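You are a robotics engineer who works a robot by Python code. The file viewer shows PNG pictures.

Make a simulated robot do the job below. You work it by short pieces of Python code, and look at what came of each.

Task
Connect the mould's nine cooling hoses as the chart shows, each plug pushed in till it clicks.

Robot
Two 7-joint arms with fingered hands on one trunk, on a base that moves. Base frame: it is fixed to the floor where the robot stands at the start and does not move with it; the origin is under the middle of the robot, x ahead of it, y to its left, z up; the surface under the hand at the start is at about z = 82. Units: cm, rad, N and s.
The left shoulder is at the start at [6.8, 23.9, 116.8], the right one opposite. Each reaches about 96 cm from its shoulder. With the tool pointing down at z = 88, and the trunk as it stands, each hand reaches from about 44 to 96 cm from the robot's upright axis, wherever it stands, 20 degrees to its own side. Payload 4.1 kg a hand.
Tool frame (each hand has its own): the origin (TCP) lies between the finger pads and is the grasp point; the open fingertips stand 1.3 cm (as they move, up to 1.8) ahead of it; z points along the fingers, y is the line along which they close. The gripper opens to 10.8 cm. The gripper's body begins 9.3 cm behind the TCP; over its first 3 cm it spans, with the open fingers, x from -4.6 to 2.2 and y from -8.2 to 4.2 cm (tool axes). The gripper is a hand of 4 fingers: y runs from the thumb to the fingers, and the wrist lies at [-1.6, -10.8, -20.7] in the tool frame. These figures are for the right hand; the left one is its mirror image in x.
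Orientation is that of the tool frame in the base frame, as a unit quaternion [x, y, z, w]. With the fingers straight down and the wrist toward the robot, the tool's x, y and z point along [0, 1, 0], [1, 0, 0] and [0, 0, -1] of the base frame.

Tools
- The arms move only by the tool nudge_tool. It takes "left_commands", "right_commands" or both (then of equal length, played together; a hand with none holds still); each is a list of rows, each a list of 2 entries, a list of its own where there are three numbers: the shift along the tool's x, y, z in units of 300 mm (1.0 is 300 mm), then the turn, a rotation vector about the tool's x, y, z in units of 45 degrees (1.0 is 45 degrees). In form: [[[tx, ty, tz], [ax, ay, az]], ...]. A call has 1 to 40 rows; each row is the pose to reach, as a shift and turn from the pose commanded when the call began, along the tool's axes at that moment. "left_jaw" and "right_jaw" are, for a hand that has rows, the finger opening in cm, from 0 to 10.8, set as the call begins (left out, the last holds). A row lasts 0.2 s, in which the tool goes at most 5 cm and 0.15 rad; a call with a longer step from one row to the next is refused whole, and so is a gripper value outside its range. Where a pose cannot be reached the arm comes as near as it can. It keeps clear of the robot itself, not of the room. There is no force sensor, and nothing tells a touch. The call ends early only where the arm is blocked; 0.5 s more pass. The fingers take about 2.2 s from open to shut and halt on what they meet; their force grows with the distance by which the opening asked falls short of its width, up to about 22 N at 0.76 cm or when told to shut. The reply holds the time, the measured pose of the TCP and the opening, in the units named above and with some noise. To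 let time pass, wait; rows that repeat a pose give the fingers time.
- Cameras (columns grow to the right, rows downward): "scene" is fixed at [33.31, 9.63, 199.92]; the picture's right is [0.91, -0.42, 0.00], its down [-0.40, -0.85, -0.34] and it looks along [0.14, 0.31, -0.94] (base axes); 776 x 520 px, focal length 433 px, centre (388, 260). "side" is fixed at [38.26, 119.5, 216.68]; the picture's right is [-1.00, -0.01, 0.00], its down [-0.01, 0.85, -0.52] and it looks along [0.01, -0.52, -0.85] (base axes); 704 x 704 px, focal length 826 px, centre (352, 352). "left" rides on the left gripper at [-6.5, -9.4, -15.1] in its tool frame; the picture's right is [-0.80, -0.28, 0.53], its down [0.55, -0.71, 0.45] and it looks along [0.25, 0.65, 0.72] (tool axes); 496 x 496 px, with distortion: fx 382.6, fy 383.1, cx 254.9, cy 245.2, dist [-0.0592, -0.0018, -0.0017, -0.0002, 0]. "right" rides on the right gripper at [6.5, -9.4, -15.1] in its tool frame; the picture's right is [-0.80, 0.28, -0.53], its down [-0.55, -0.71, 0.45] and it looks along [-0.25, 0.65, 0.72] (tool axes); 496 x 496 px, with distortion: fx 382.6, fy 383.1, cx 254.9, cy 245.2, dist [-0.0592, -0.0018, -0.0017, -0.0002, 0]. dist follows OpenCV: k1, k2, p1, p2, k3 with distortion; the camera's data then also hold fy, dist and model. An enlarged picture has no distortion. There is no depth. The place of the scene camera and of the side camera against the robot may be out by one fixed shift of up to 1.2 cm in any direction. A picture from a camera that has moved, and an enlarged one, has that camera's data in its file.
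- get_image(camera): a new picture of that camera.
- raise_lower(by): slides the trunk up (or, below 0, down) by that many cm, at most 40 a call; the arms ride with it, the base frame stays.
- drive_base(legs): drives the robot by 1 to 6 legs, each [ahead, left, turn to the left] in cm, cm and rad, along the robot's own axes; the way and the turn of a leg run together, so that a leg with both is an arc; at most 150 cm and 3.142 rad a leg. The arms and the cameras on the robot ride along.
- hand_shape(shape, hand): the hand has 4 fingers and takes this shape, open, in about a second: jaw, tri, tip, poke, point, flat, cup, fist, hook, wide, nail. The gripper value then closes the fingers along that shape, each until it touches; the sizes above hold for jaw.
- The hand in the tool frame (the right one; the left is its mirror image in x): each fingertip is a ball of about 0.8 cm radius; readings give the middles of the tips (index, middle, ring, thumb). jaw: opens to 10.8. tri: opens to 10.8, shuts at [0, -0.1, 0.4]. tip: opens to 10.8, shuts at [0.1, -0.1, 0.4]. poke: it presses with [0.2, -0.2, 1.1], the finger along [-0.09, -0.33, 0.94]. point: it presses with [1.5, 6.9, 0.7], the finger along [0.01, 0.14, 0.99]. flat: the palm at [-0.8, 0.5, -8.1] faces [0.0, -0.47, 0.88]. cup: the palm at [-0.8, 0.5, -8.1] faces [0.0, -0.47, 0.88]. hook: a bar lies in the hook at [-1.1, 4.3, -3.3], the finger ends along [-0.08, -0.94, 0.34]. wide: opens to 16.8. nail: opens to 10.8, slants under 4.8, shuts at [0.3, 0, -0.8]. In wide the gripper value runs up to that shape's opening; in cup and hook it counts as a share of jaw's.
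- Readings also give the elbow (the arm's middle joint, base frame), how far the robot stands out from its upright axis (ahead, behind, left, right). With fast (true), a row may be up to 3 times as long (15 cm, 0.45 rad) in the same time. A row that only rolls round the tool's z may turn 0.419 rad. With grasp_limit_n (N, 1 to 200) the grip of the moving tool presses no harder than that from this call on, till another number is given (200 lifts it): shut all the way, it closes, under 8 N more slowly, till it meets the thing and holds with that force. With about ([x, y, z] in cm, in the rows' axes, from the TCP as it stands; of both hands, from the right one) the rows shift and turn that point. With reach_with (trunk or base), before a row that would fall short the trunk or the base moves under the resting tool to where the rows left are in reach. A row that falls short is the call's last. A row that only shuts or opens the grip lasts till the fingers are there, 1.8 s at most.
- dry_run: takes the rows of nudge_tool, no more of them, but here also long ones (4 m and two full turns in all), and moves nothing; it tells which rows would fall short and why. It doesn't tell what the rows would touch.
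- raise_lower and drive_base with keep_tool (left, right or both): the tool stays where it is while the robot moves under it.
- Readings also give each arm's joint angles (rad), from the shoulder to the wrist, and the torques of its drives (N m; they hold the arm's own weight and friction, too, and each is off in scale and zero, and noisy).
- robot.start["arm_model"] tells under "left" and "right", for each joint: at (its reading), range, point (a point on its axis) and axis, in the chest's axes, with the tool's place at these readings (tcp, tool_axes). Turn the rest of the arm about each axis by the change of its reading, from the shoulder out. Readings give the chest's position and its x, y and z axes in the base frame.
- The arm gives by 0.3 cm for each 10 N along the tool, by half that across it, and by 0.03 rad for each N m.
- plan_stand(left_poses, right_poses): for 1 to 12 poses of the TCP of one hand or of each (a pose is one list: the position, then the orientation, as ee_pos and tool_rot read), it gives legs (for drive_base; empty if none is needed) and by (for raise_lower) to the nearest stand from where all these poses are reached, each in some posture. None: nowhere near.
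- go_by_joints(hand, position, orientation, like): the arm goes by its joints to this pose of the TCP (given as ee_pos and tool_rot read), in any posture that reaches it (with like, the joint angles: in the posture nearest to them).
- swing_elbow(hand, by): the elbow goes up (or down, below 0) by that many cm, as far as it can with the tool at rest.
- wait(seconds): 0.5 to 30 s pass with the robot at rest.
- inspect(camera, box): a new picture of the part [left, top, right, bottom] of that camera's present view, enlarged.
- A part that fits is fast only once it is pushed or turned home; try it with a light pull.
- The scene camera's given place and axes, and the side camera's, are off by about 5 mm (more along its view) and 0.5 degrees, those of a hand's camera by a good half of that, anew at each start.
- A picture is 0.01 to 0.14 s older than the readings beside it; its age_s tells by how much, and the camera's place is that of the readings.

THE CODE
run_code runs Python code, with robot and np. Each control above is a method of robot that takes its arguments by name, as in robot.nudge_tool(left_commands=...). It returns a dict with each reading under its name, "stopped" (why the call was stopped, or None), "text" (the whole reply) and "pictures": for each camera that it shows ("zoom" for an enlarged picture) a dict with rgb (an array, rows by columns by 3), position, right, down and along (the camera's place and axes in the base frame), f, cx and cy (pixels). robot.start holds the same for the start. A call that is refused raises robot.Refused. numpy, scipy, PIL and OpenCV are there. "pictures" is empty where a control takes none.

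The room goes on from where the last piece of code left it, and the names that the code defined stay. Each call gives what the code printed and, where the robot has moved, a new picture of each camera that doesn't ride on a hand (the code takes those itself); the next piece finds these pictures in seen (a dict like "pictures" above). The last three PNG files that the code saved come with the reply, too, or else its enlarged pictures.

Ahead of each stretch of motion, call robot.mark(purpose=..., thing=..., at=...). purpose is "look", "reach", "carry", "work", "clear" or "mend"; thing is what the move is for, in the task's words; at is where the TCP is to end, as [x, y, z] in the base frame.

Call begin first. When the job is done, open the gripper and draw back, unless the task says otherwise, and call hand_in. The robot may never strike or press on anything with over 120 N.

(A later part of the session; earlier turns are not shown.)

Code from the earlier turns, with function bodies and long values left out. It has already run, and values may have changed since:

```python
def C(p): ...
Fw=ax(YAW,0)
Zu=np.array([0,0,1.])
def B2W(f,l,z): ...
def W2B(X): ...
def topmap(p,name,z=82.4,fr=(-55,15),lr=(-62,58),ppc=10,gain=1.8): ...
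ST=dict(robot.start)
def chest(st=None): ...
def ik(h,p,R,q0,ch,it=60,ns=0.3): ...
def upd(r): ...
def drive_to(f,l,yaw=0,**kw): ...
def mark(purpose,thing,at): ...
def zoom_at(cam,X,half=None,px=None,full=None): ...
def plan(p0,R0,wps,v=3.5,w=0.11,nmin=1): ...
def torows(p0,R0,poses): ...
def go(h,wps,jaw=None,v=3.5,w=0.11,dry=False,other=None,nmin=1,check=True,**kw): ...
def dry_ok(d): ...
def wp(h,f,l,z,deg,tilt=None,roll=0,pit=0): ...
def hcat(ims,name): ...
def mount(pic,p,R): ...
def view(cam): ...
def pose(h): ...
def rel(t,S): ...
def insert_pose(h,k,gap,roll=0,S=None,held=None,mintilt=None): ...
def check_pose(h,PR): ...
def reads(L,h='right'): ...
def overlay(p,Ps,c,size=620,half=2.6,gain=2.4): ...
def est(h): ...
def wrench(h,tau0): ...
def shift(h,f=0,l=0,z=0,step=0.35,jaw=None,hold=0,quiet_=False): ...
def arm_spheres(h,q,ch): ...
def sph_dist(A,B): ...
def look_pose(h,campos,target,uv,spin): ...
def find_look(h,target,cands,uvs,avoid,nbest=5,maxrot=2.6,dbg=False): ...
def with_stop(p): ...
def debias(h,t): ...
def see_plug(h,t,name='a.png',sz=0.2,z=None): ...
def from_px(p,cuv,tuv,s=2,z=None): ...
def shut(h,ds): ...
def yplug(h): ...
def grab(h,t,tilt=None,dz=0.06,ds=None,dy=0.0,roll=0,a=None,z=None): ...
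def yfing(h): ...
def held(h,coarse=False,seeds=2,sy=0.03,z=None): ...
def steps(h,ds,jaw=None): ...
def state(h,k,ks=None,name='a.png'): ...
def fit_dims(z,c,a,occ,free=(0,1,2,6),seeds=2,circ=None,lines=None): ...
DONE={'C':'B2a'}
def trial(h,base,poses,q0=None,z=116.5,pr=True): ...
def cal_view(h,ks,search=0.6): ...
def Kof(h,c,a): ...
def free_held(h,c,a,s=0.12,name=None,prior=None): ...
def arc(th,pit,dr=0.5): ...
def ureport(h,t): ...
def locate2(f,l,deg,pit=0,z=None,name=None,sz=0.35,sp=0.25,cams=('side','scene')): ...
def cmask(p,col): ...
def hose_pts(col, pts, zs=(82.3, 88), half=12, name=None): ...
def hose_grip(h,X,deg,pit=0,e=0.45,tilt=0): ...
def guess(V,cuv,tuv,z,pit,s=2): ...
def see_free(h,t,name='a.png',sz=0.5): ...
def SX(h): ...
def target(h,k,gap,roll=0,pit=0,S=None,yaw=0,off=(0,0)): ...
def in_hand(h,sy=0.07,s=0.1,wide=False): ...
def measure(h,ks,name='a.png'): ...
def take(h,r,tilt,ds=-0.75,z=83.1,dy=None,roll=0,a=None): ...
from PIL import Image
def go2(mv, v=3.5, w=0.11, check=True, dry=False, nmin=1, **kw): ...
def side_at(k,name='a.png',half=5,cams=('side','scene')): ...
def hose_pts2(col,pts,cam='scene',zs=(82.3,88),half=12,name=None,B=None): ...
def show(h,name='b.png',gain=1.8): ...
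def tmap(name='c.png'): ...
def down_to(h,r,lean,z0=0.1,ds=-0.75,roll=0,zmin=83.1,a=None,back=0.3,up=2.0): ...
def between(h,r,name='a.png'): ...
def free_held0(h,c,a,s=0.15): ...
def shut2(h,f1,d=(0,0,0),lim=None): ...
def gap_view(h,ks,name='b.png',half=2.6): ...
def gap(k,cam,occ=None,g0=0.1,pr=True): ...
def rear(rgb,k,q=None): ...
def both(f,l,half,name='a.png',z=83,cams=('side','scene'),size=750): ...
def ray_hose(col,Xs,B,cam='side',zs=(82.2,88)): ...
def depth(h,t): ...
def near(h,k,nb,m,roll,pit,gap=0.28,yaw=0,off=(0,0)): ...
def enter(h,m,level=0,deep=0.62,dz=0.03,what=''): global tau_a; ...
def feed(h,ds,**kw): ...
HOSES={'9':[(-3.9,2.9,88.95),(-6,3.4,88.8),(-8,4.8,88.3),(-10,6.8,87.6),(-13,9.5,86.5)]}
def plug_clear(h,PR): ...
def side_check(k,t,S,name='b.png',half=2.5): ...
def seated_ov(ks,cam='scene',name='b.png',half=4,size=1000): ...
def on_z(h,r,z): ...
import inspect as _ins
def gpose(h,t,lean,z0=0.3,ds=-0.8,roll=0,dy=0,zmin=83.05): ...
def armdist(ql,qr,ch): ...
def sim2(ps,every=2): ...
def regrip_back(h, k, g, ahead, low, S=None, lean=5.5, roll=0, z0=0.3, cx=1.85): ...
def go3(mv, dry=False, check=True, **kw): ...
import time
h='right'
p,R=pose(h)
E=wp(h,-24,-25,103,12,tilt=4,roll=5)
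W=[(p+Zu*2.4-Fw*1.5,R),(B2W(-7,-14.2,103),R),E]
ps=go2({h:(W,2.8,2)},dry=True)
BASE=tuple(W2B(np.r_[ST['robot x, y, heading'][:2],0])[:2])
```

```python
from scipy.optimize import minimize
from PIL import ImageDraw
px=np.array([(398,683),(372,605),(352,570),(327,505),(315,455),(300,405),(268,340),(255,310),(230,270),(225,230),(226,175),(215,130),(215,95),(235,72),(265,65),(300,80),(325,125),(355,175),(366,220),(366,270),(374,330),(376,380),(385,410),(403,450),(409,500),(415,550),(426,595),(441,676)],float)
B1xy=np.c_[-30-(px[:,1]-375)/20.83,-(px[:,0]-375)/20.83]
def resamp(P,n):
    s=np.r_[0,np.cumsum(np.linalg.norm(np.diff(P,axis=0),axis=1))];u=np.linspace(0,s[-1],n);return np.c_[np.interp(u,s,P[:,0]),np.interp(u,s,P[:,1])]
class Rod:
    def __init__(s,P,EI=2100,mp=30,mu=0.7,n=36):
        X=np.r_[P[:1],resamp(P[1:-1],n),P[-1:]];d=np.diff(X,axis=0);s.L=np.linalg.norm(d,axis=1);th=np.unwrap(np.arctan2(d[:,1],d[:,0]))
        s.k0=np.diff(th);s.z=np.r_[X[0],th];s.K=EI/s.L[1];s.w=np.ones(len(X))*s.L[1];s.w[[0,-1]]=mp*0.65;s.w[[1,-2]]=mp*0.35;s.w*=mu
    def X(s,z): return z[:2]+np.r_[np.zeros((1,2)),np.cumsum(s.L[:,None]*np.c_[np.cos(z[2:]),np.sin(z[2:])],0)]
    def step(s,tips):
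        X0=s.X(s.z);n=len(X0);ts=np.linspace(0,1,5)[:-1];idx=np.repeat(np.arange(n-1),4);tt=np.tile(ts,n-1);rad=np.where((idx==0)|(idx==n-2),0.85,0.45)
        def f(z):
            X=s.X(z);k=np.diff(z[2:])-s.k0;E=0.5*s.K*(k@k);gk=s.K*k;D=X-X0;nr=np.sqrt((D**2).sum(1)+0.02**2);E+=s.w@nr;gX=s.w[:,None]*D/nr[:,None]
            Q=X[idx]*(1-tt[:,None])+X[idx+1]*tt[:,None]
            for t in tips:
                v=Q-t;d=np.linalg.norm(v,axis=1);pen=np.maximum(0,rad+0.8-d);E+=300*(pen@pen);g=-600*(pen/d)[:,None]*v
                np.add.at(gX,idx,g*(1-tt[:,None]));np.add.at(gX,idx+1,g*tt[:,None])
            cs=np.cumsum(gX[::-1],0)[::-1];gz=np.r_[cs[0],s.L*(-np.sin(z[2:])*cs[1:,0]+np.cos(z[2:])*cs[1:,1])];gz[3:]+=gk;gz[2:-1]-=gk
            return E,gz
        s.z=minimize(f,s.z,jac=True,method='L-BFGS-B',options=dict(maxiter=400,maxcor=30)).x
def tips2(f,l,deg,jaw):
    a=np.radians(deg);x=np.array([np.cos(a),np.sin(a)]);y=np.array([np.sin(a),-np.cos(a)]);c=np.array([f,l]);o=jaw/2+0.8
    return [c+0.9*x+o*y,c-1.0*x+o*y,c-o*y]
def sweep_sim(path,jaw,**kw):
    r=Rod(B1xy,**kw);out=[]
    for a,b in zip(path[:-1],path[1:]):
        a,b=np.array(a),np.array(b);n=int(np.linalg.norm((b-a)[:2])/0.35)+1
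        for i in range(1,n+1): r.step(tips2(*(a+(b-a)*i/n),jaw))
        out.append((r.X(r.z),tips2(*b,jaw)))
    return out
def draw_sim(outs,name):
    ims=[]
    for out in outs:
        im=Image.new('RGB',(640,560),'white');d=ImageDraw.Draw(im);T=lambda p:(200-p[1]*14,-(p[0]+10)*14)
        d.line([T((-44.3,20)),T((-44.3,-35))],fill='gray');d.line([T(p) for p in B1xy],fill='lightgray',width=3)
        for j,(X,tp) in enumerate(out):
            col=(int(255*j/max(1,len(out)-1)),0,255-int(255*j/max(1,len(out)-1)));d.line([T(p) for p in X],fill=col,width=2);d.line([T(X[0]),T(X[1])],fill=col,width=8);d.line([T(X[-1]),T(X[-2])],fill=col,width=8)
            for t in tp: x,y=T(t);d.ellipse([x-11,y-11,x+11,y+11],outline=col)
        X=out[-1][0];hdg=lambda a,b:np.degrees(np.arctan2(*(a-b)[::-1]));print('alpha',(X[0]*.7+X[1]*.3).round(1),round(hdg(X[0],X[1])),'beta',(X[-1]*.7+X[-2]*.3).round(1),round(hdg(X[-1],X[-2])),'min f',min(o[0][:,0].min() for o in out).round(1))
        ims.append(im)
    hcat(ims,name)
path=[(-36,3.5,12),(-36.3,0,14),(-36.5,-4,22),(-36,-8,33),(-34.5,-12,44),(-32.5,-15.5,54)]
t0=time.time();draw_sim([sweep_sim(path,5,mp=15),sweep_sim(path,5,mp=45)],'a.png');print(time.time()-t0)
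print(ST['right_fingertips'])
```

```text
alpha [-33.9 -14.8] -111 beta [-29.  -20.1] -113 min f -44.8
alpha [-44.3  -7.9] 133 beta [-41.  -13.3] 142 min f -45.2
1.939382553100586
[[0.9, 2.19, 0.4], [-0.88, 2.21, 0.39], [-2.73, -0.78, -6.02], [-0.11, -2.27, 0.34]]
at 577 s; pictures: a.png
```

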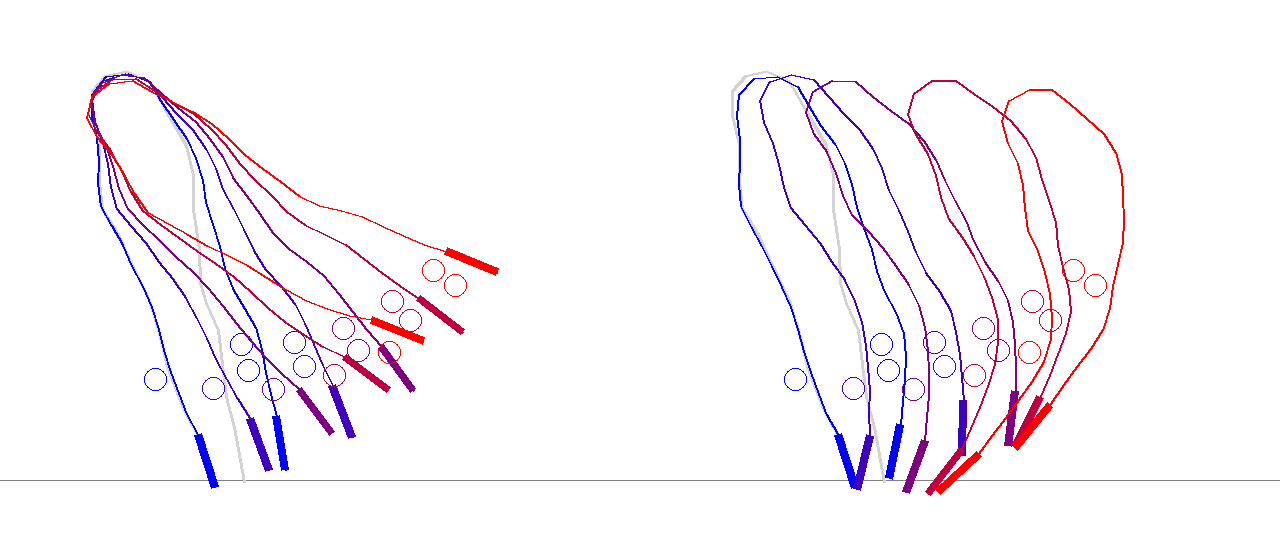

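```python
def step(s,tips,muf=1.0):
    X0=s.X(s.z);n=len(X0);ts=np.linspace(0,1,9)[:-1];idx=np.repeat(np.arange(n-1),8);tt=np.tile(ts,n-1);rad=np.where((idx==0)|(idx==n-2),0.85,0.45)
    QQ=lambda X:X[idx]*(1-tt[:,None])+X[idx+1]*tt[:,None];Q0=QQ(X0);fr=[]
    for t,t0 in zip(tips,getattr(s,'tp',tips)):
        v=Q0-t0;d=np.linalg.norm(v,axis=1);pen=np.maximum(0,rad+0.8-d)
        if pen.max()>0: j=pen.argmax();nn=v[j]/d[j];fr.append((j,np.array([-nn[1],nn[0]]),muf*600*pen.sum(),t-t0))
    def f(z):
        X=s.X(z);k=np.diff(z[2:])-s.k0;E=0.5*s.K*(k@k);gk=s.K*k;D=X-X0;nr=np.sqrt((D**2).sum(1)+0.02**2);E+=s.w@nr;gX=s.w[:,None]*D/nr[:,None];Q=QQ(X);g=np.zeros_like(Q)
        for t in tips:
            v=Q-t;d=np.linalg.norm(v,axis=1);pen=np.maximum(0,rad+0.8-d);E+=300*(pen@pen);g-=600*(pen/d)[:,None]*v
        for j,tg,F,dt in fr:
            u=(Q[j]-Q0[j]-dt)@tg;r_=np.hypot(u,0.02);E+=F*r_;g[j]+=F*u/r_*tg
        np.add.at(gX,idx,g*(1-tt[:,None]));np.add.at(gX,idx+1,g*tt[:,None])
        cs=np.cumsum(gX[::-1],0)[::-1];gz=np.r_[cs[0],s.L*(-np.sin(z[2:])*cs[1:,0]+np.cos(z[2:])*cs[1:,1])];gz[3:]+=gk;gz[2:-1]-=gk
        return E,gz
    s.z=minimize(f,s.z,jac=True,method='L-BFGS-B',options=dict(maxiter=400,maxcor=30)).x;s.tp=tips
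Rod.step=step
def arcpath(rs,angs,dh,jaw,apex=(-15,5)):
    out=[]
    for r_,a,d in zip(rs,angs,dh):
        fc=np.array(apex)-r_*np.array([np.cos(np.radians(a)),np.sin(np.radians(a))]);hh=np.radians(a+d);c=fc-(jaw/2+0.8)*np.array([np.sin(hh),-np.cos(hh)]);out.append((c[0],c[1],a+d))
    return out
path=arcpath([24.2,24.6,25.4,26.2,26.8,27],[12.8,19,27,36,45,53],[0,2,3,3,2,0],5);print(np.round(path,1))
o=[sweep_sim(path,5,mp=m_) for m_ in(15,30,50,90)];draw_sim(o[:2],'a.png');draw_sim(o[2:],'b.png')
```

```text
[[-39.3   2.9  12.8]
 [-39.4   0.1  21. ]
 [-39.3  -3.7  30. ]
 [-38.3  -7.8  39. ]
 [-36.4 -11.7  47. ]
 [-33.9 -14.6  53. ]]
alpha [-37.2 -16.3] -122 beta [-32.9 -21.2] -126 min f -44.8
alpha [-38.  -16.3] -134 beta [-33.6 -21.3] -133 min f -44.9
alpha [-38.9 -15.7] -150 beta [-34.6 -20.8] -148 min f -45.1
alpha [-40.  -13.9] 178 beta [-35.9 -19. ] -177 min f -45.1
at 577 s; pictures: a.png, b.png
```

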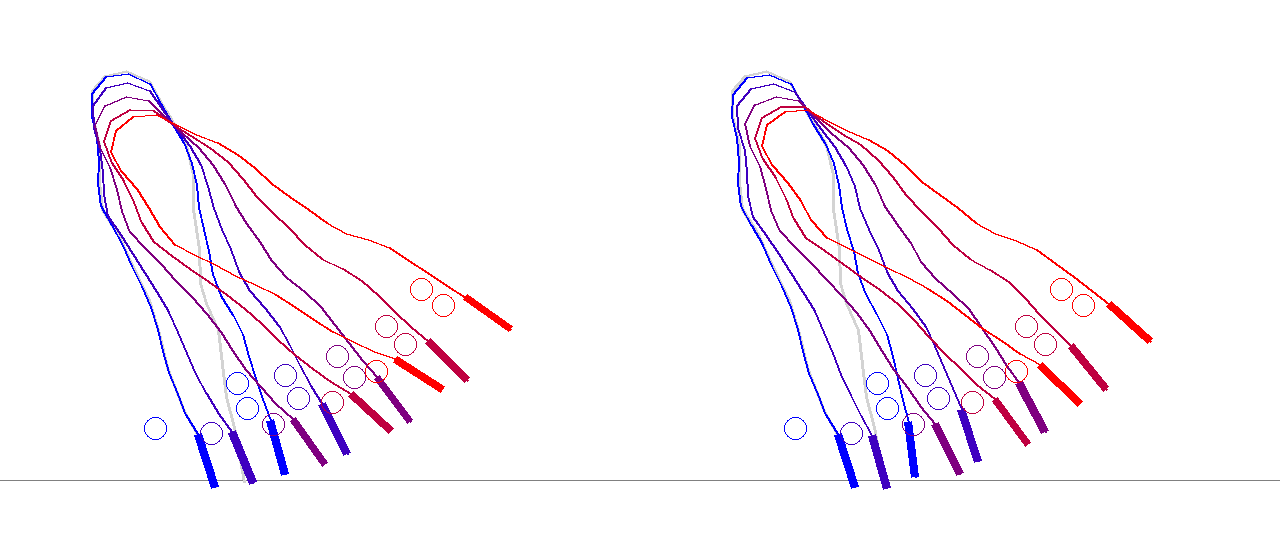

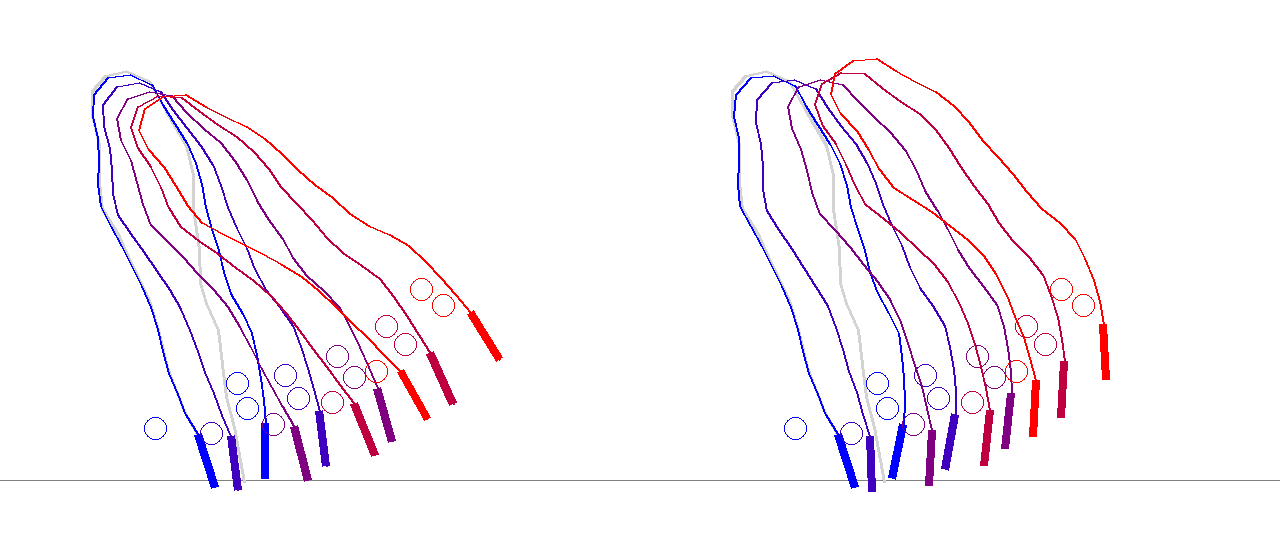

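```python
path=arcpath([24.2,24.2,24.4,24.7,25.0,25.3],[12.8,19,27,36,45,54],[0,3,5,5,4,2],5);print(np.round(path,1))
o=[sweep_sim(path,5,mp=m_) for m_ in(15,40)];draw_sim(o,'a.png')
h='right';Wp=[wp(h,f,l,83.25,d,tilt=3) for f,l,d in path]
trial(h,BASE,[wp(h,path[0][0]+0.5,path[0][1],87,path[0][2],tilt=3)]+Wp,z=122)
ps=go2({h:([wp(h,path[0][0]+0.5,path[0][1],87,path[0][2],tilt=3)]+Wp,5,0)},dry=True);sim2(ps,2)
```

```text
[[-39.3   2.9  12.8]
 [-39.1   0.2  22. ]
 [-38.5  -3.3  32. ]
 [-37.1  -7.   41. ]
 [-35.2 -10.5  49. ]
 [-32.6 -13.6  56. ]]
alpha [-36.4 -16. ] -124 beta [-31.9 -20.6] -126 min f -44.8
alpha [-37.9 -15.4] -147 beta [-33.2 -20.2] -142 min f -44.8
  [-38.8   2.9  87. ] err 0.000 mg 0.46 worst 0.000 0.40 [ 1.9  0.1 -2.   1.9 -1.4  1.4  0.3] elbow [-27.  -5. 130.] 
  [-39.3   2.9  83.2] err 0.000 mg 0.43 worst 0.000 0.43 [ 1.7  0.  -2.   1.9 -1.5  1.4  0.4] elbow [-26.  -5. 126.] hand:bench 3.1
  [-39.1   0.2  83.2] err 0.000 mg 0.46 worst 0.000 0.43 [ 1.8  0.1 -2.   2.  -1.7  1.4  0.3] elbow [-26.  -6. 126.] hand:bench 3.1
  [-38.5  -3.3  83.2] err 0.000 mg 0.39 worst 0.000 0.39 [ 1.8  0.1 -2.1  2.1 -1.8  1.4  0.3] elbow [-25.  -7. 127.] hand:bench 3.1
  [-37.1  -7.   83.2] err 0.000 mg 0.28 worst 0.000 0.28 [ 1.8  0.2 -2.1  2.2 -2.   1.4  0.2] elbow [-25. -10. 127.] hand:bench 3.1
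  [-35.2 -10.5  83.2] err 0.001 mg 0.20 worst 0.001 0.20 [ 1.7  0.3 -2.2  2.3 -2.2  1.5  0.1] elbow [-24. -15. 128.] hand:bench 3.1
  [-32.6 -13.6  83.2] err 0.001 mg 0.16 worst 0.001 0.16 [ 1.7  0.5 -2.2  2.4 -2.4  1.5 -0.1] elbow [-24. -23. 128.] hand:bench 3.1
17 rows: every row is in reach
right fingertips at the last pose, as now bent (base frame): [[32.5, 26.8, 82.9], [31.9, 25.1, 82.8], [28.4, 23.9, 89.0], [28.0, 27.1, 82.9]]
0  right [-26.9   2.7 102.4] e0.00 mg0.30 hand:('bench', 22.0) (21.3, 'wrist', 'wrist')
2  right [-31.6   2.8  98.9] e0.00 mg0.33 hand:('bench', 18.6) (19.8, 'wrist', 'fore')
4  right [-35.8   2.8  94.1] e0.00 mg0.36 hand:('bench', 13.8) (18.1, 'wrist', 'wrist')
6  right [-38.5   2.9  88.2] e0.00 mg0.39 hand:('bench', 8.0) (19.6, 'wrist', 'wrist')
8  right [-39.3   2.5  83.2] e0.00 mg0.43 hand:('bench', 3.1) (22.8, 'wrist', 'wrist')
10  right [-38.9  -1.5  83.2] e0.00 mg0.43 hand:('bench', 3.1) (26.0, 'wrist', 'wrist')
12  right [-37.6  -6.1  83.2] e0.00 mg0.28 hand:('bench', 3.1) (30.4, 'wrist', 'wrist')
14  right [-34.7 -11.2  83.2] e0.00 mg0.17 hand:('bench', 3.1) (35.8, 'wrist', 'wrist')
16  right [-32.6 -13.6  83.2] e0.00 mg0.15 hand:('bench', 3.1) (38.6, 'wrist', 'wrist')
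at 577 s; pictures: scene, side, a.png
```

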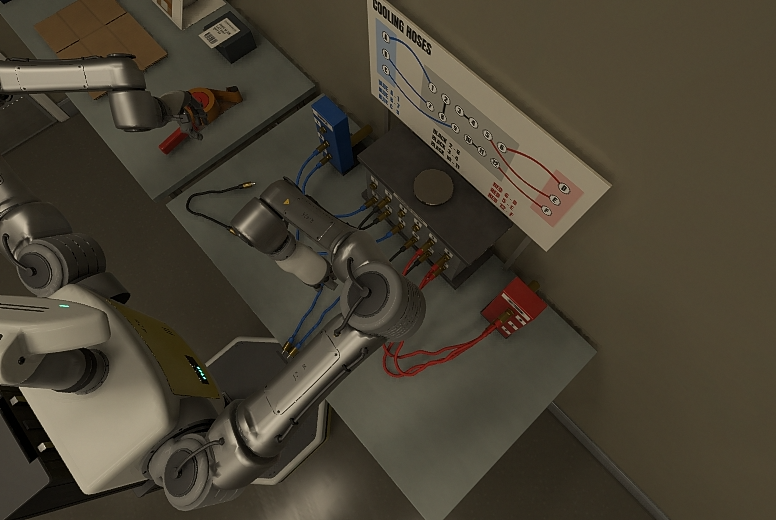

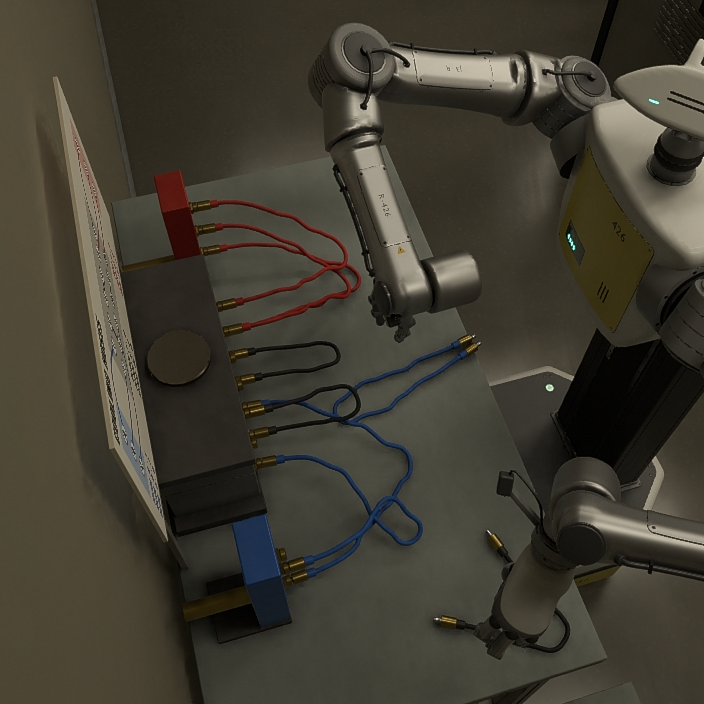

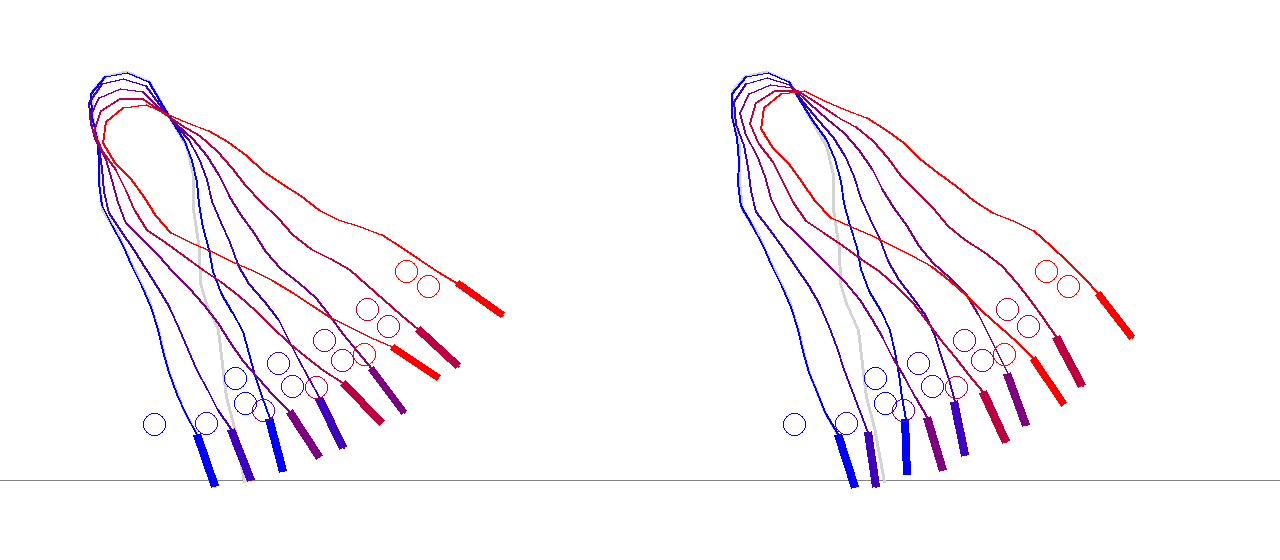

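```python
mark('reach','loose blue hose A-1, behind its plugs',Wp[0][0])
P0=wp(h,path[0][0]+0.3,path[0][1],85.8,path[0][2],tilt=3)
go(h,[wp(h,-36.5,2.9,92,12.5,tilt=3),P0],jaw=5,v=3.5,check=False)
print(ST['right_fingertips']);p,R=pose(h);T=np.array(ST['right_fingertips'])[[0,1,3]]@R.T+p;print(W2B(T))
V=view(h);topmap(V,'a.png',z=82.47,fr=(-46,-32),lr=(-7,9),ppc=55);show(h,'b.png')
```

```text
right n=9 at [-39.125   2.566  85.802] err [-0.095 -0.291  0.002] rot [ 0.001  0.002 -0.003] w 4.92
[[0.93, 3.2, 0.4], [-0.91, 3.35, 0.44], [-2.73, -0.78, -6.02], [-0.18, -3.23, 0.29]]
[[-37.498  -0.348  85.444]
 [-39.256  -0.896  85.309]
 [-39.993   5.682  85.51 ]]
at 579 s; pictures: scene, side, a.png, b.png
```

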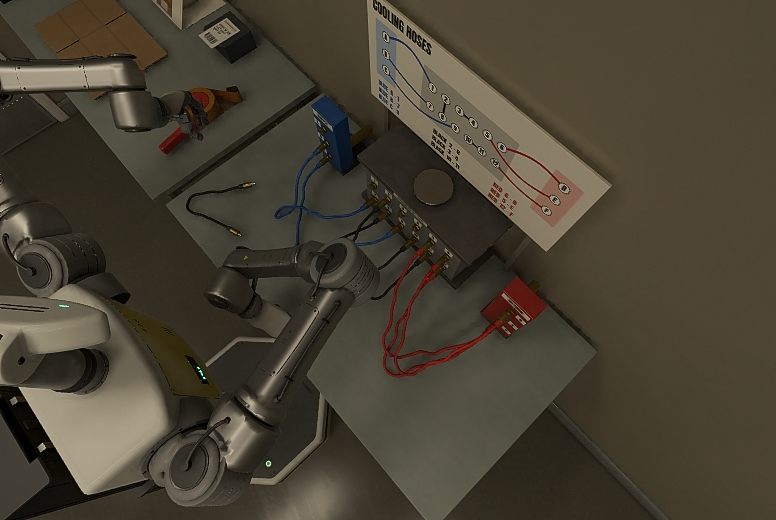

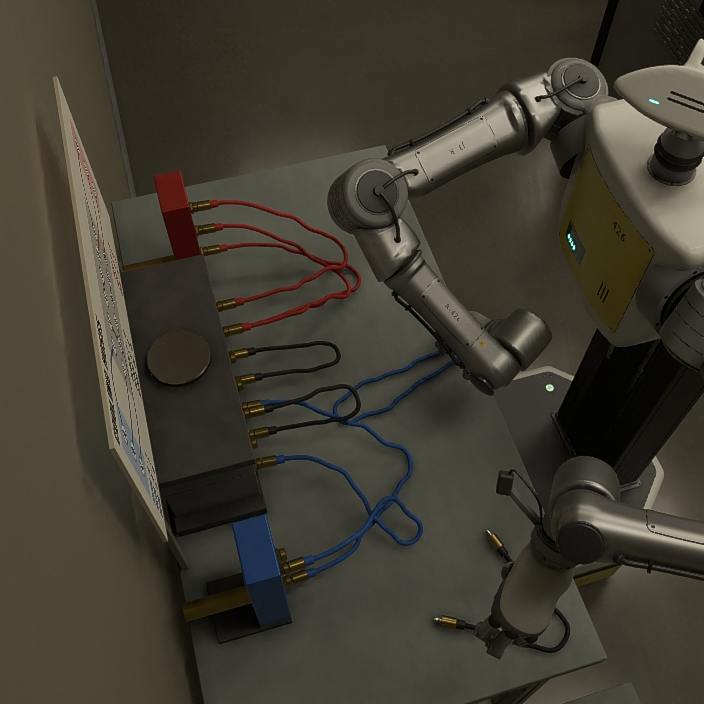

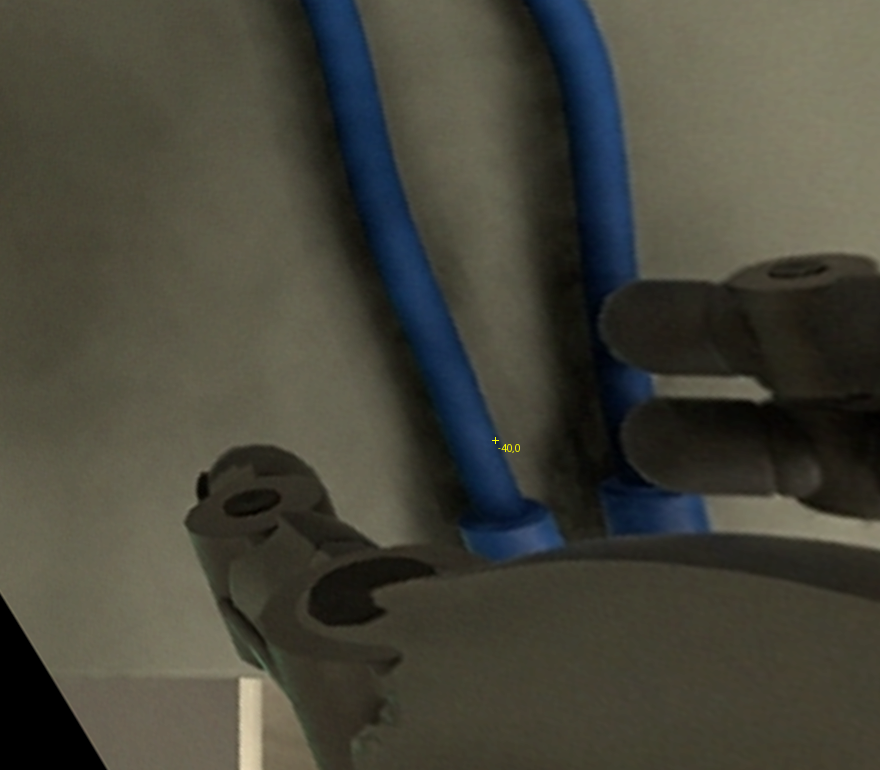

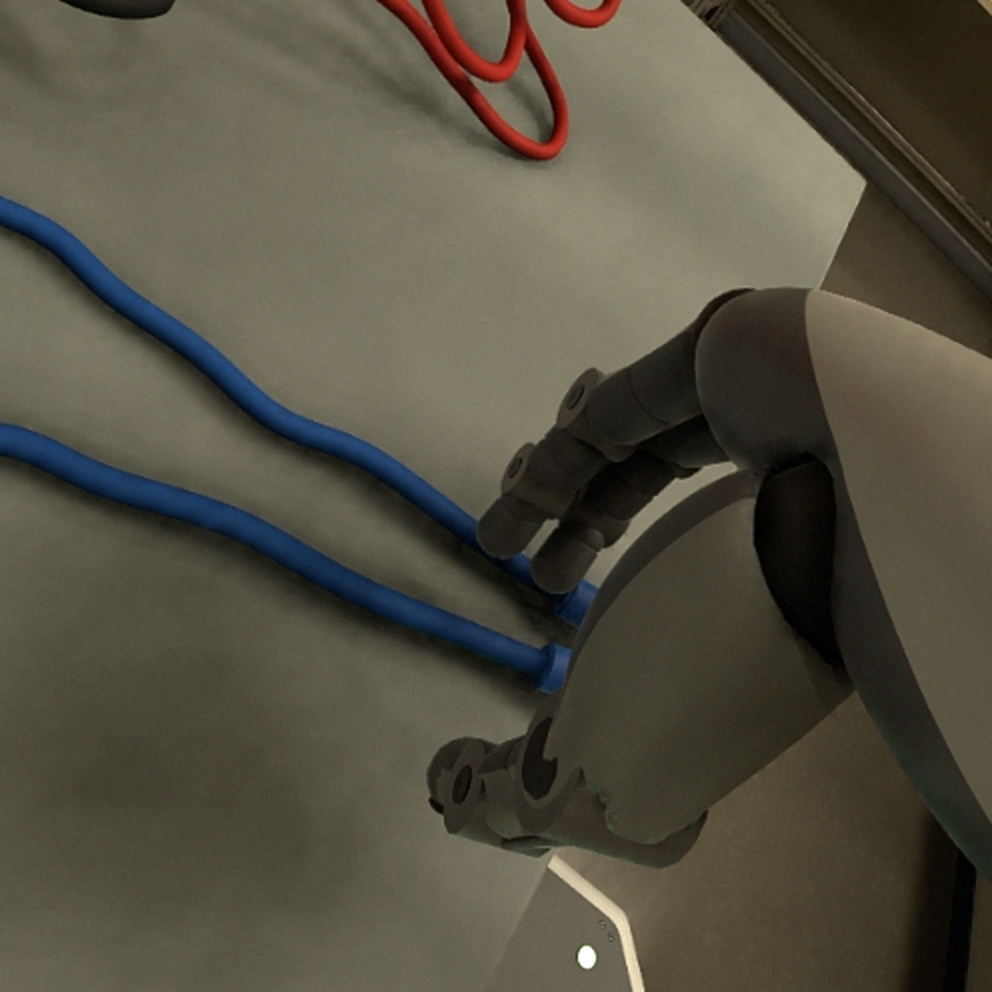

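```python
off=np.array([0.1,-0.3])
mk=lambda f,l,d,z=83.25:wp(h,f+off[0],l+off[1],z,d,tilt=1,roll=-1.1)
Wp=[mk(*x) for x in path];print(W2B(np.array(ST['right_fingertips'])[[0,1,3]]@Wp[0][1].T+Wp[0][0]))
mark('work','sweep the plugs of the blue hose A-1 apart and away from the edge',Wp[3][0])
tau0=np.array(ST[h+'_joint torques'])
n1,f1_=plan(*pose(h),[Wp[0]],1.5,0.1,1);n2,f2_=plan(*Wp[0],Wp[1:4],1.6,0.1,1);ps=f1_(n1)+f2_(n2)
upd(robot.nudge_tool(right_commands=torows(*pose(h),ps)))
p,R=pose(h);print(len(ps),W2B(p),W2B(Wp[3][0]));print(W2B(np.array(ST['right_fingertips'])[[0,1,3]]@R.T+p))
show(h,'b.png');both(-30,-5,18)
```

```text
[[-37.606  -0.363  82.928]
 [-39.365  -0.918  82.859]
 [-40.115   5.661  82.895]]
12 [-37.021  -7.126  83.361] [-37.048  -7.328  83.25 ]
[[-34.208  -8.928  83.042]
 [-35.654 -10.098  82.991]
 [-39.509  -4.661  82.984]]
Traceback (most recent call last):
  File "code316", line 9, in <module>
    show(h,'b.png');both(-30,-5,18)
                    ~~~~^^^^^^^^^^^
  File "code180", line 4, in both
    p=zoom_at(cam,B2W(f,l,z),half=half*1.25);ims.append(topmap(p,None,z=z,fr=(f-half,f+half),lr=(l-half,l+half),ppc=size/(2*half)))
  File "code16", line 6, in zoom_at
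    full=full or (P0[cam] if cam in('scene','side') else view(cam));q=C(full);uv=proj(q,X);H,W=full['rgb'].shape[:2]
                  ~~^^^^^
TypeError: tuple indices must be integers or slices, not str
at 582 s; pictures: scene, side, b.png
```

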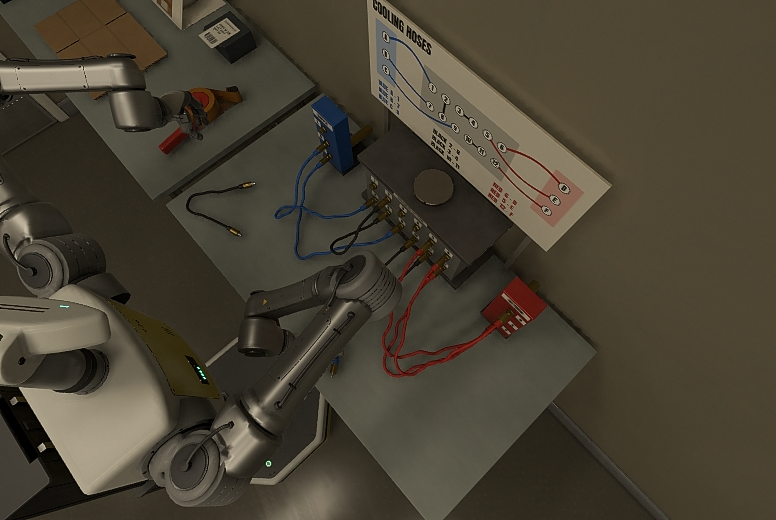

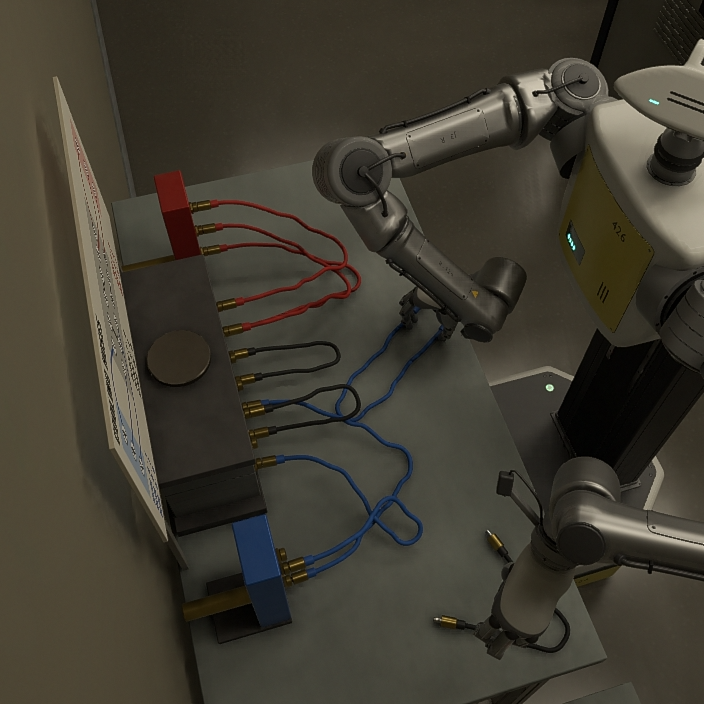

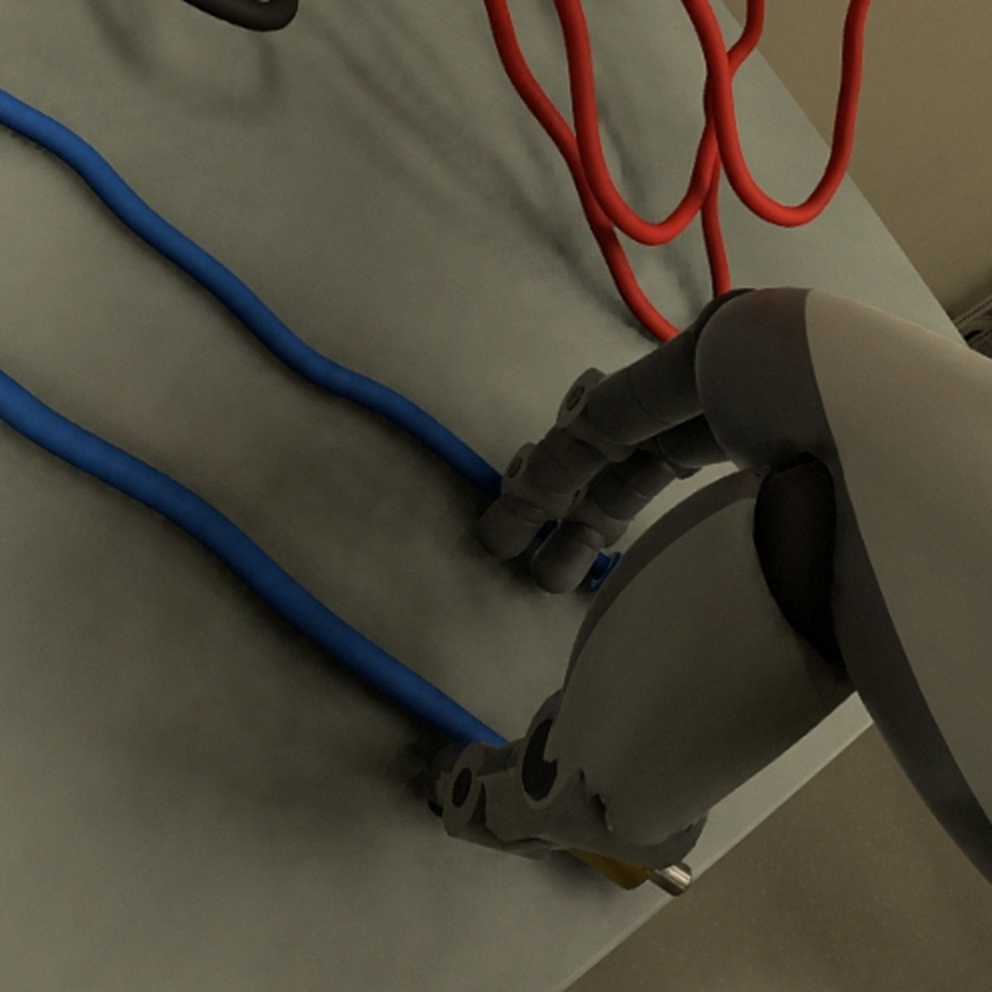

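```python
P0=robot.start['pictures']
import types,dis
def gl(code):
    s={i.argval for i in dis.get_instructions(code) if i.opname=='LOAD_GLOBAL'}
    for c in code.co_consts:
        if isinstance(c,types.CodeType): s|=gl(c)
    return s
mine={'P0','E','W','px','path','o','t0','T','V','mk','off','ps','step','n1','f1_','n2','f2_','Wp','p','R','h','k','resamp','Rod','tips2','fn','minimize','B1xy','gl'}
for k_,v_ in list(globals().items()):
    if isinstance(v_,types.FunctionType):
        u_=gl(v_.__code__)&mine
        if u_: print(k_,u_)
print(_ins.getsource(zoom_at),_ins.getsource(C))
both(-32,-6,16)
```

```text
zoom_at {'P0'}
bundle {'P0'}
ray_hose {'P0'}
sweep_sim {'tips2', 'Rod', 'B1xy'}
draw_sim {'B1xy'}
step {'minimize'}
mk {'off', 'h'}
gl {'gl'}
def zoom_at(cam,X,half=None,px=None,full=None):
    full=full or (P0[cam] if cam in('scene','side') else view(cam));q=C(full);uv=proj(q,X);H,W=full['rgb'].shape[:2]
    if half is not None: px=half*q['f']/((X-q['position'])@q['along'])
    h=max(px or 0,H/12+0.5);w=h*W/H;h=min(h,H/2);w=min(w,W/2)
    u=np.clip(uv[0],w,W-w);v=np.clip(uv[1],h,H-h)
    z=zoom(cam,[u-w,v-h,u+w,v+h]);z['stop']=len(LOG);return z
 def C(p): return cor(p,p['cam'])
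at 582 s; pictures: a.png
```

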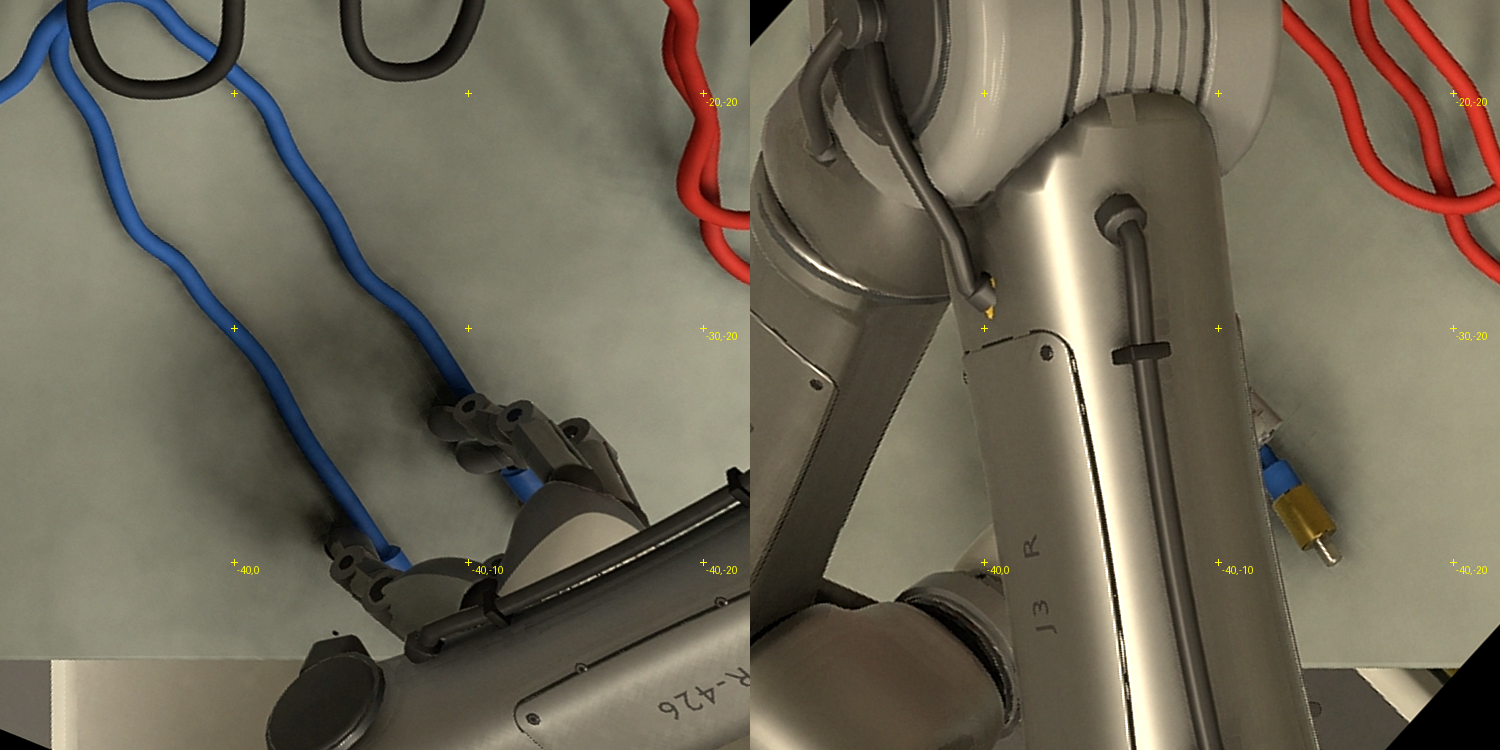

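```python
for f,l,d in[(-37.6,-13.3,-147),(-34.8,-17,-136),(-32.3,-19.6,-128),(-31,-18,-120)]:
    print(f,l,d);trial('left',BASE,[wp('left',-27,25,104,-60),wp('left',-30,0,98,-100),wp('left',f+1.5,l+2,87.5,d,tilt=6),wp('left',f,l,83,d,tilt=6)],z=122)
for ext in([(-35.2,-10.5,49),(-32.6,-13.6,56)],[(-35.2,-10.,50),(-32.3,-12.2,58),(-30.5,-13,64)],[(-35.5,-10.5,52),(-33,-13.3,62)]):
    o=[sweep_sim(path[:4]+ext,5,mp=m_) for m_ in(17,)];draw_sim(o,'a.png')
```

```text
-37.6 -13.3 -147
  [-27.  25. 104.] err 0.003 mg 0.03 worst 0.003 0.03 [ 1.8  1.2 -1.6  2.5 -2.   1.5 -0.9] elbow [-37.  54. 138.] 
  [-30.   0.  98.] err 0.000 mg 0.25 worst 0.004 0.03 [ 1.9  0.5 -1.7  2.3 -2.2  1.3 -0.9] elbow [-26.  30. 137.] 
  [-36.1 -11.3  87.5] err 0.000 mg 0.46 worst 0.000 0.25 [ 1.6  0.3 -1.7  2.  -2.4  0.9 -1.7] elbow [-24.  24. 125.] 
  [-37.6 -13.3  83. ] err 0.000 mg 0.38 worst 0.000 0.38 [ 1.4  0.2 -1.6  2.  -2.5  1.  -1.8] elbow [-25.  24. 116.] hand:bench 2.9
-34.8 -17 -136
  [-27.  25. 104.] err 0.003 mg 0.03 worst 0.003 0.03 [ 1.8  1.2 -1.6  2.5 -2.   1.5 -0.9] elbow [-37.  54. 138.] 
  [-30.   0.  98.] err 0.000 mg 0.25 worst 0.004 0.03 [ 1.9  0.5 -1.7  2.3 -2.2  1.3 -0.9] elbow [-26.  30. 137.] 
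  [-33.3 -15.   87.5] err 0.000 mg 0.50 worst 0.000 0.27 [ 1.7  0.2 -1.7  1.9 -2.4  0.9 -1.5] elbow [-24.  20. 126.] 
  [-34.8 -17.   83. ] err 0.000 mg 0.40 worst 0.000 0.40 [ 1.5  0.1 -1.7  1.8 -2.5  1.  -1.6] elbow [-25.  19. 119.] hand:bench 2.9
-32.3 -19.6 -128
  [-27.  25. 104.] err 0.003 mg 0.03 worst 0.003 0.03 [ 1.8  1.2 -1.6  2.5 -2.   1.5 -0.9] elbow [-37.  54. 138.] 
  [-30.   0.  98.] err 0.000 mg 0.25 worst 0.004 0.03 [ 1.9  0.5 -1.7  2.3 -2.2  1.3 -0.9] elbow [-26.  30. 137.] 
  [-30.8 -17.6  87.5] err 0.000 mg 0.53 worst 0.000 0.28 [ 1.7  0.1 -1.7  1.8 -2.3  1.  -1.4] elbow [-25.  17. 127.] 
  [-32.3 -19.6  83. ] err 0.000 mg 0.45 worst 0.000 0.45 [ 1.6  0.  -1.7  1.7 -2.4  1.  -1.4] elbow [-26.  16. 121.] hand:bench 2.9
-31 -18 -120
  [-27.  25. 104.] err 0.003 mg 0.03 worst 0.003 0.03 [ 1.8  1.2 -1.6  2.5 -2.   1.5 -0.9] elbow [-37.  54. 138.] 
  [-30.   0.  98.] err 0.000 mg 0.25 worst 0.004 0.03 [ 1.9  0.5 -1.7  2.3 -2.2  1.3 -0.9] elbow [-26.  30. 137.] 
  [-29.5 -16.   87.5] err 0.000 mg 0.54 worst 0.000 0.28 [ 1.7  0.1 -1.7  1.8 -2.3  1.  -1.3] elbow [-25.  17. 127.] 
  [-31. -18.  83.] err 0.000 mg 0.45 worst 0.000 0.45 [ 1.6  0.1 -1.7  1.7 -2.4  1.1 -1.3] elbow [-26.  15. 122.] hand:bench 2.9
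alpha [-36.5 -16. ] -126 beta [-31.9 -20.6] -126 min f -44.8
alpha [-34.4 -16. ] -122 beta [-29.3 -20.3] -121 min f -44.8
alpha [-37.1 -15.8] -128 beta [-32.1 -20.3] -125 min f -44.8
at 582 s; pictures: a.png
```

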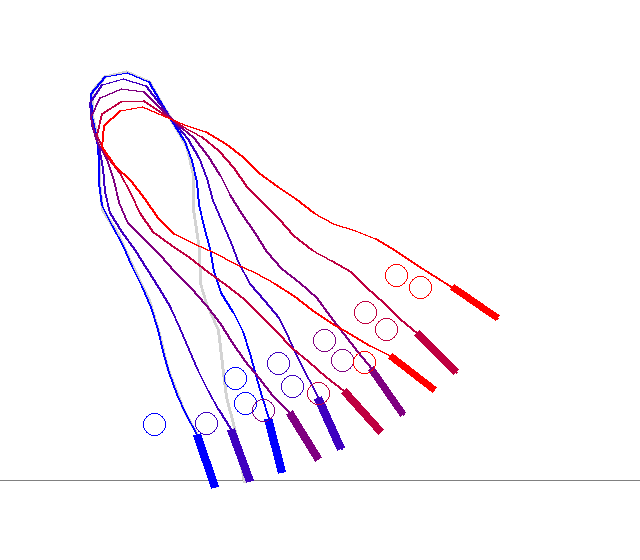

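```python
h='right'
Ws=[mk(-35.3,-10.0,49,83.2),mk(-33.0,-12.5,56,83.2)]
n1,fa=plan(*pose(h),Ws,1.6,0.1,1);psA=fa(n1)
Wb=[mk(-33.4,-12.2,56,86.5),wp(h,-28,-16,97,45,tilt=3,roll=5),wp(h,-19,-30,104,25,tilt=4,roll=12),wp(h,-17,-42,106,12,tilt=4,roll=15)]
n2,fb=plan(*Ws[-1],Wb,4,0.13,1);psB=fb(n2)
print(robot.dry_run(right_commands=torows(*pose(h),psA+psB))['text']);sim2({h:psA+psB},2)
```

```text
every row is in reach
right fingertips at the last pose, as now bent (base frame): [[55.6, 1.8, 104.7], [54.0, 1.0, 104.5], [51.0, 1.8, 111.6], [51.5, 6.8, 106.4]]
0  right [-36.8  -7.6  83.3] e0.00 mg0.27 hand:('bench', 3.1) (31.3, 'wrist', 'wrist')
2  right [-35.6  -9.7  83.2] e0.00 mg0.22 hand:('bench', 3.0) (33.7, 'wrist', 'wrist')
4  right [-33.9 -11.9  83.2] e0.00 mg0.18 hand:('bench', 3.0) (36.1, 'wrist', 'wrist')
6  right [-32.9 -12.8  83.2] e0.00 mg0.17 hand:('bench', 3.0) (37.2, 'wrist', 'wrist')
8  right [-33.2 -12.6  87.7] e0.00 mg0.09 hand:('bench', 7.5) (35.3, 'wrist', 'wrist')
10  right [-30.1 -14.5  94.4] e0.00 mg0.10 hand:('bench', 14.0) (37.1, 'wrist', 'wrist')
12  right [-25.7 -18.4  99.2] e0.00 mg0.21 hand:('bench', 18.7) (44.1, 'wrist', 'cam')
14  right [-21.6 -24.1 102.1] e0.00 mg0.13 hand:('return', 19.2) (50.6, 'wrist', 'wrist')
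16  right [-18.8 -30.8 104.2] e0.00 mg0.06 hand:('sD', 15.9) (57.5, 'wrist', 'wrist')
18  right [-17.3 -38.2 105.6] e0.00 mg0.03 hand:('return', 15.9) (65.5, 'wrist', 'wrist')
20  right [-17. -42. 106.] e0.00 mg0.03 hand:('return', 16.8) (69.6, 'wrist', 'wrist')
at 582 s; pictures: scene, side
```

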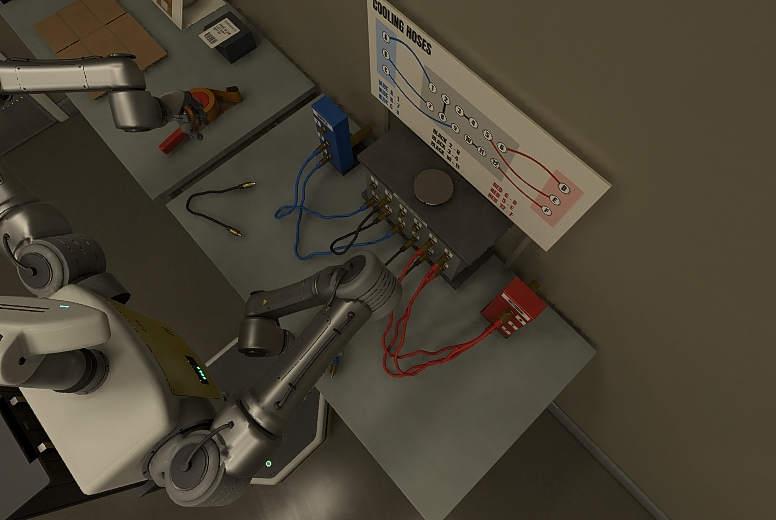

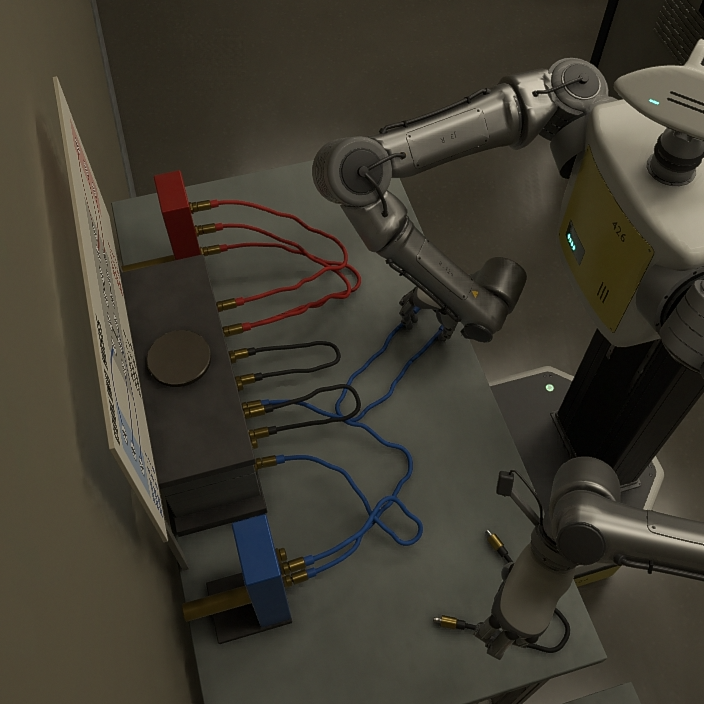

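```python
best=None
for dg,rl in[(25,20),(40,20),(40,30),(55,25),(25,30),(10,25)]:
    Wb=[mk(-33.4,-12.2,56,86.5),wp(h,-28,-16,97,50,tilt=3,roll=8),wp(h,-20,-29,104,(50+dg)/2,tilt=4,roll=rl*0.75),wp(h,-17,-42,106,dg,tilt=4,roll=rl)]
    n2,fb=plan(*Ws[-1],Wb,4,0.13,1);psB=fb(n2);q=np.array(ST[h+'_joint angles']);ms=[]
    for P_ in psA+psB: q,e,mg,_=ik(h,*P_,q,chest(),30,ns=0.0);ms.append(mg)
    print(dg,rl,round(min(ms),2),round(ms[-1],2),q.round(1))
    if best is None or min(ms)+ms[-1]>best[0]: best=(min(ms)+ms[-1],psB,Wb)
_,psB,Wb=best
d=robot.dry_run(right_commands=torows(*pose(h),psA+psB));print(d['text'][:60]);assert dry_ok(d)
mark('work','sweep the plugs of the blue hose A-1 apart and away from the edge',Ws[-1][0]);ref=pose(h)
upd(robot.nudge_tool(right_commands=torows(*ref,psA)))
mark('clear','blue hose A-1',Wb[-1][0]);upd(robot.nudge_tool(right_commands=torows(*psA[-1],psB),right_jaw=5))
print(W2B(pose(h)[0]));both(-28,-8,18)
```

```text
25 20 0.03 0.03 [ 2.3  1.6 -2.5  1.7 -1.4  1.1 -1.6]
40 20 0.03 0.03 [ 2.3  1.6 -2.5  1.7 -1.4  1.  -1.9]
40 30 0.03 0.04 [ 2.2  1.6 -2.5  1.6 -1.1  1.1 -2.1]
55 25 0.03 0.05 [ 2.2  1.6 -2.5  1.6 -1.2  1.  -2.3]
25 30 0.03 0.03 [ 2.2  1.6 -2.5  1.6 -1.2  1.1 -1.8]
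10 25 0.03 0.03 [ 2.2  1.5 -2.5  1.7 -1.3  1.1 -1.4]
every row is in reach
right fingertips at the last pose, as 
[-17.15  -42.05  105.567]
at 588 s; pictures: scene, side, a.png
```

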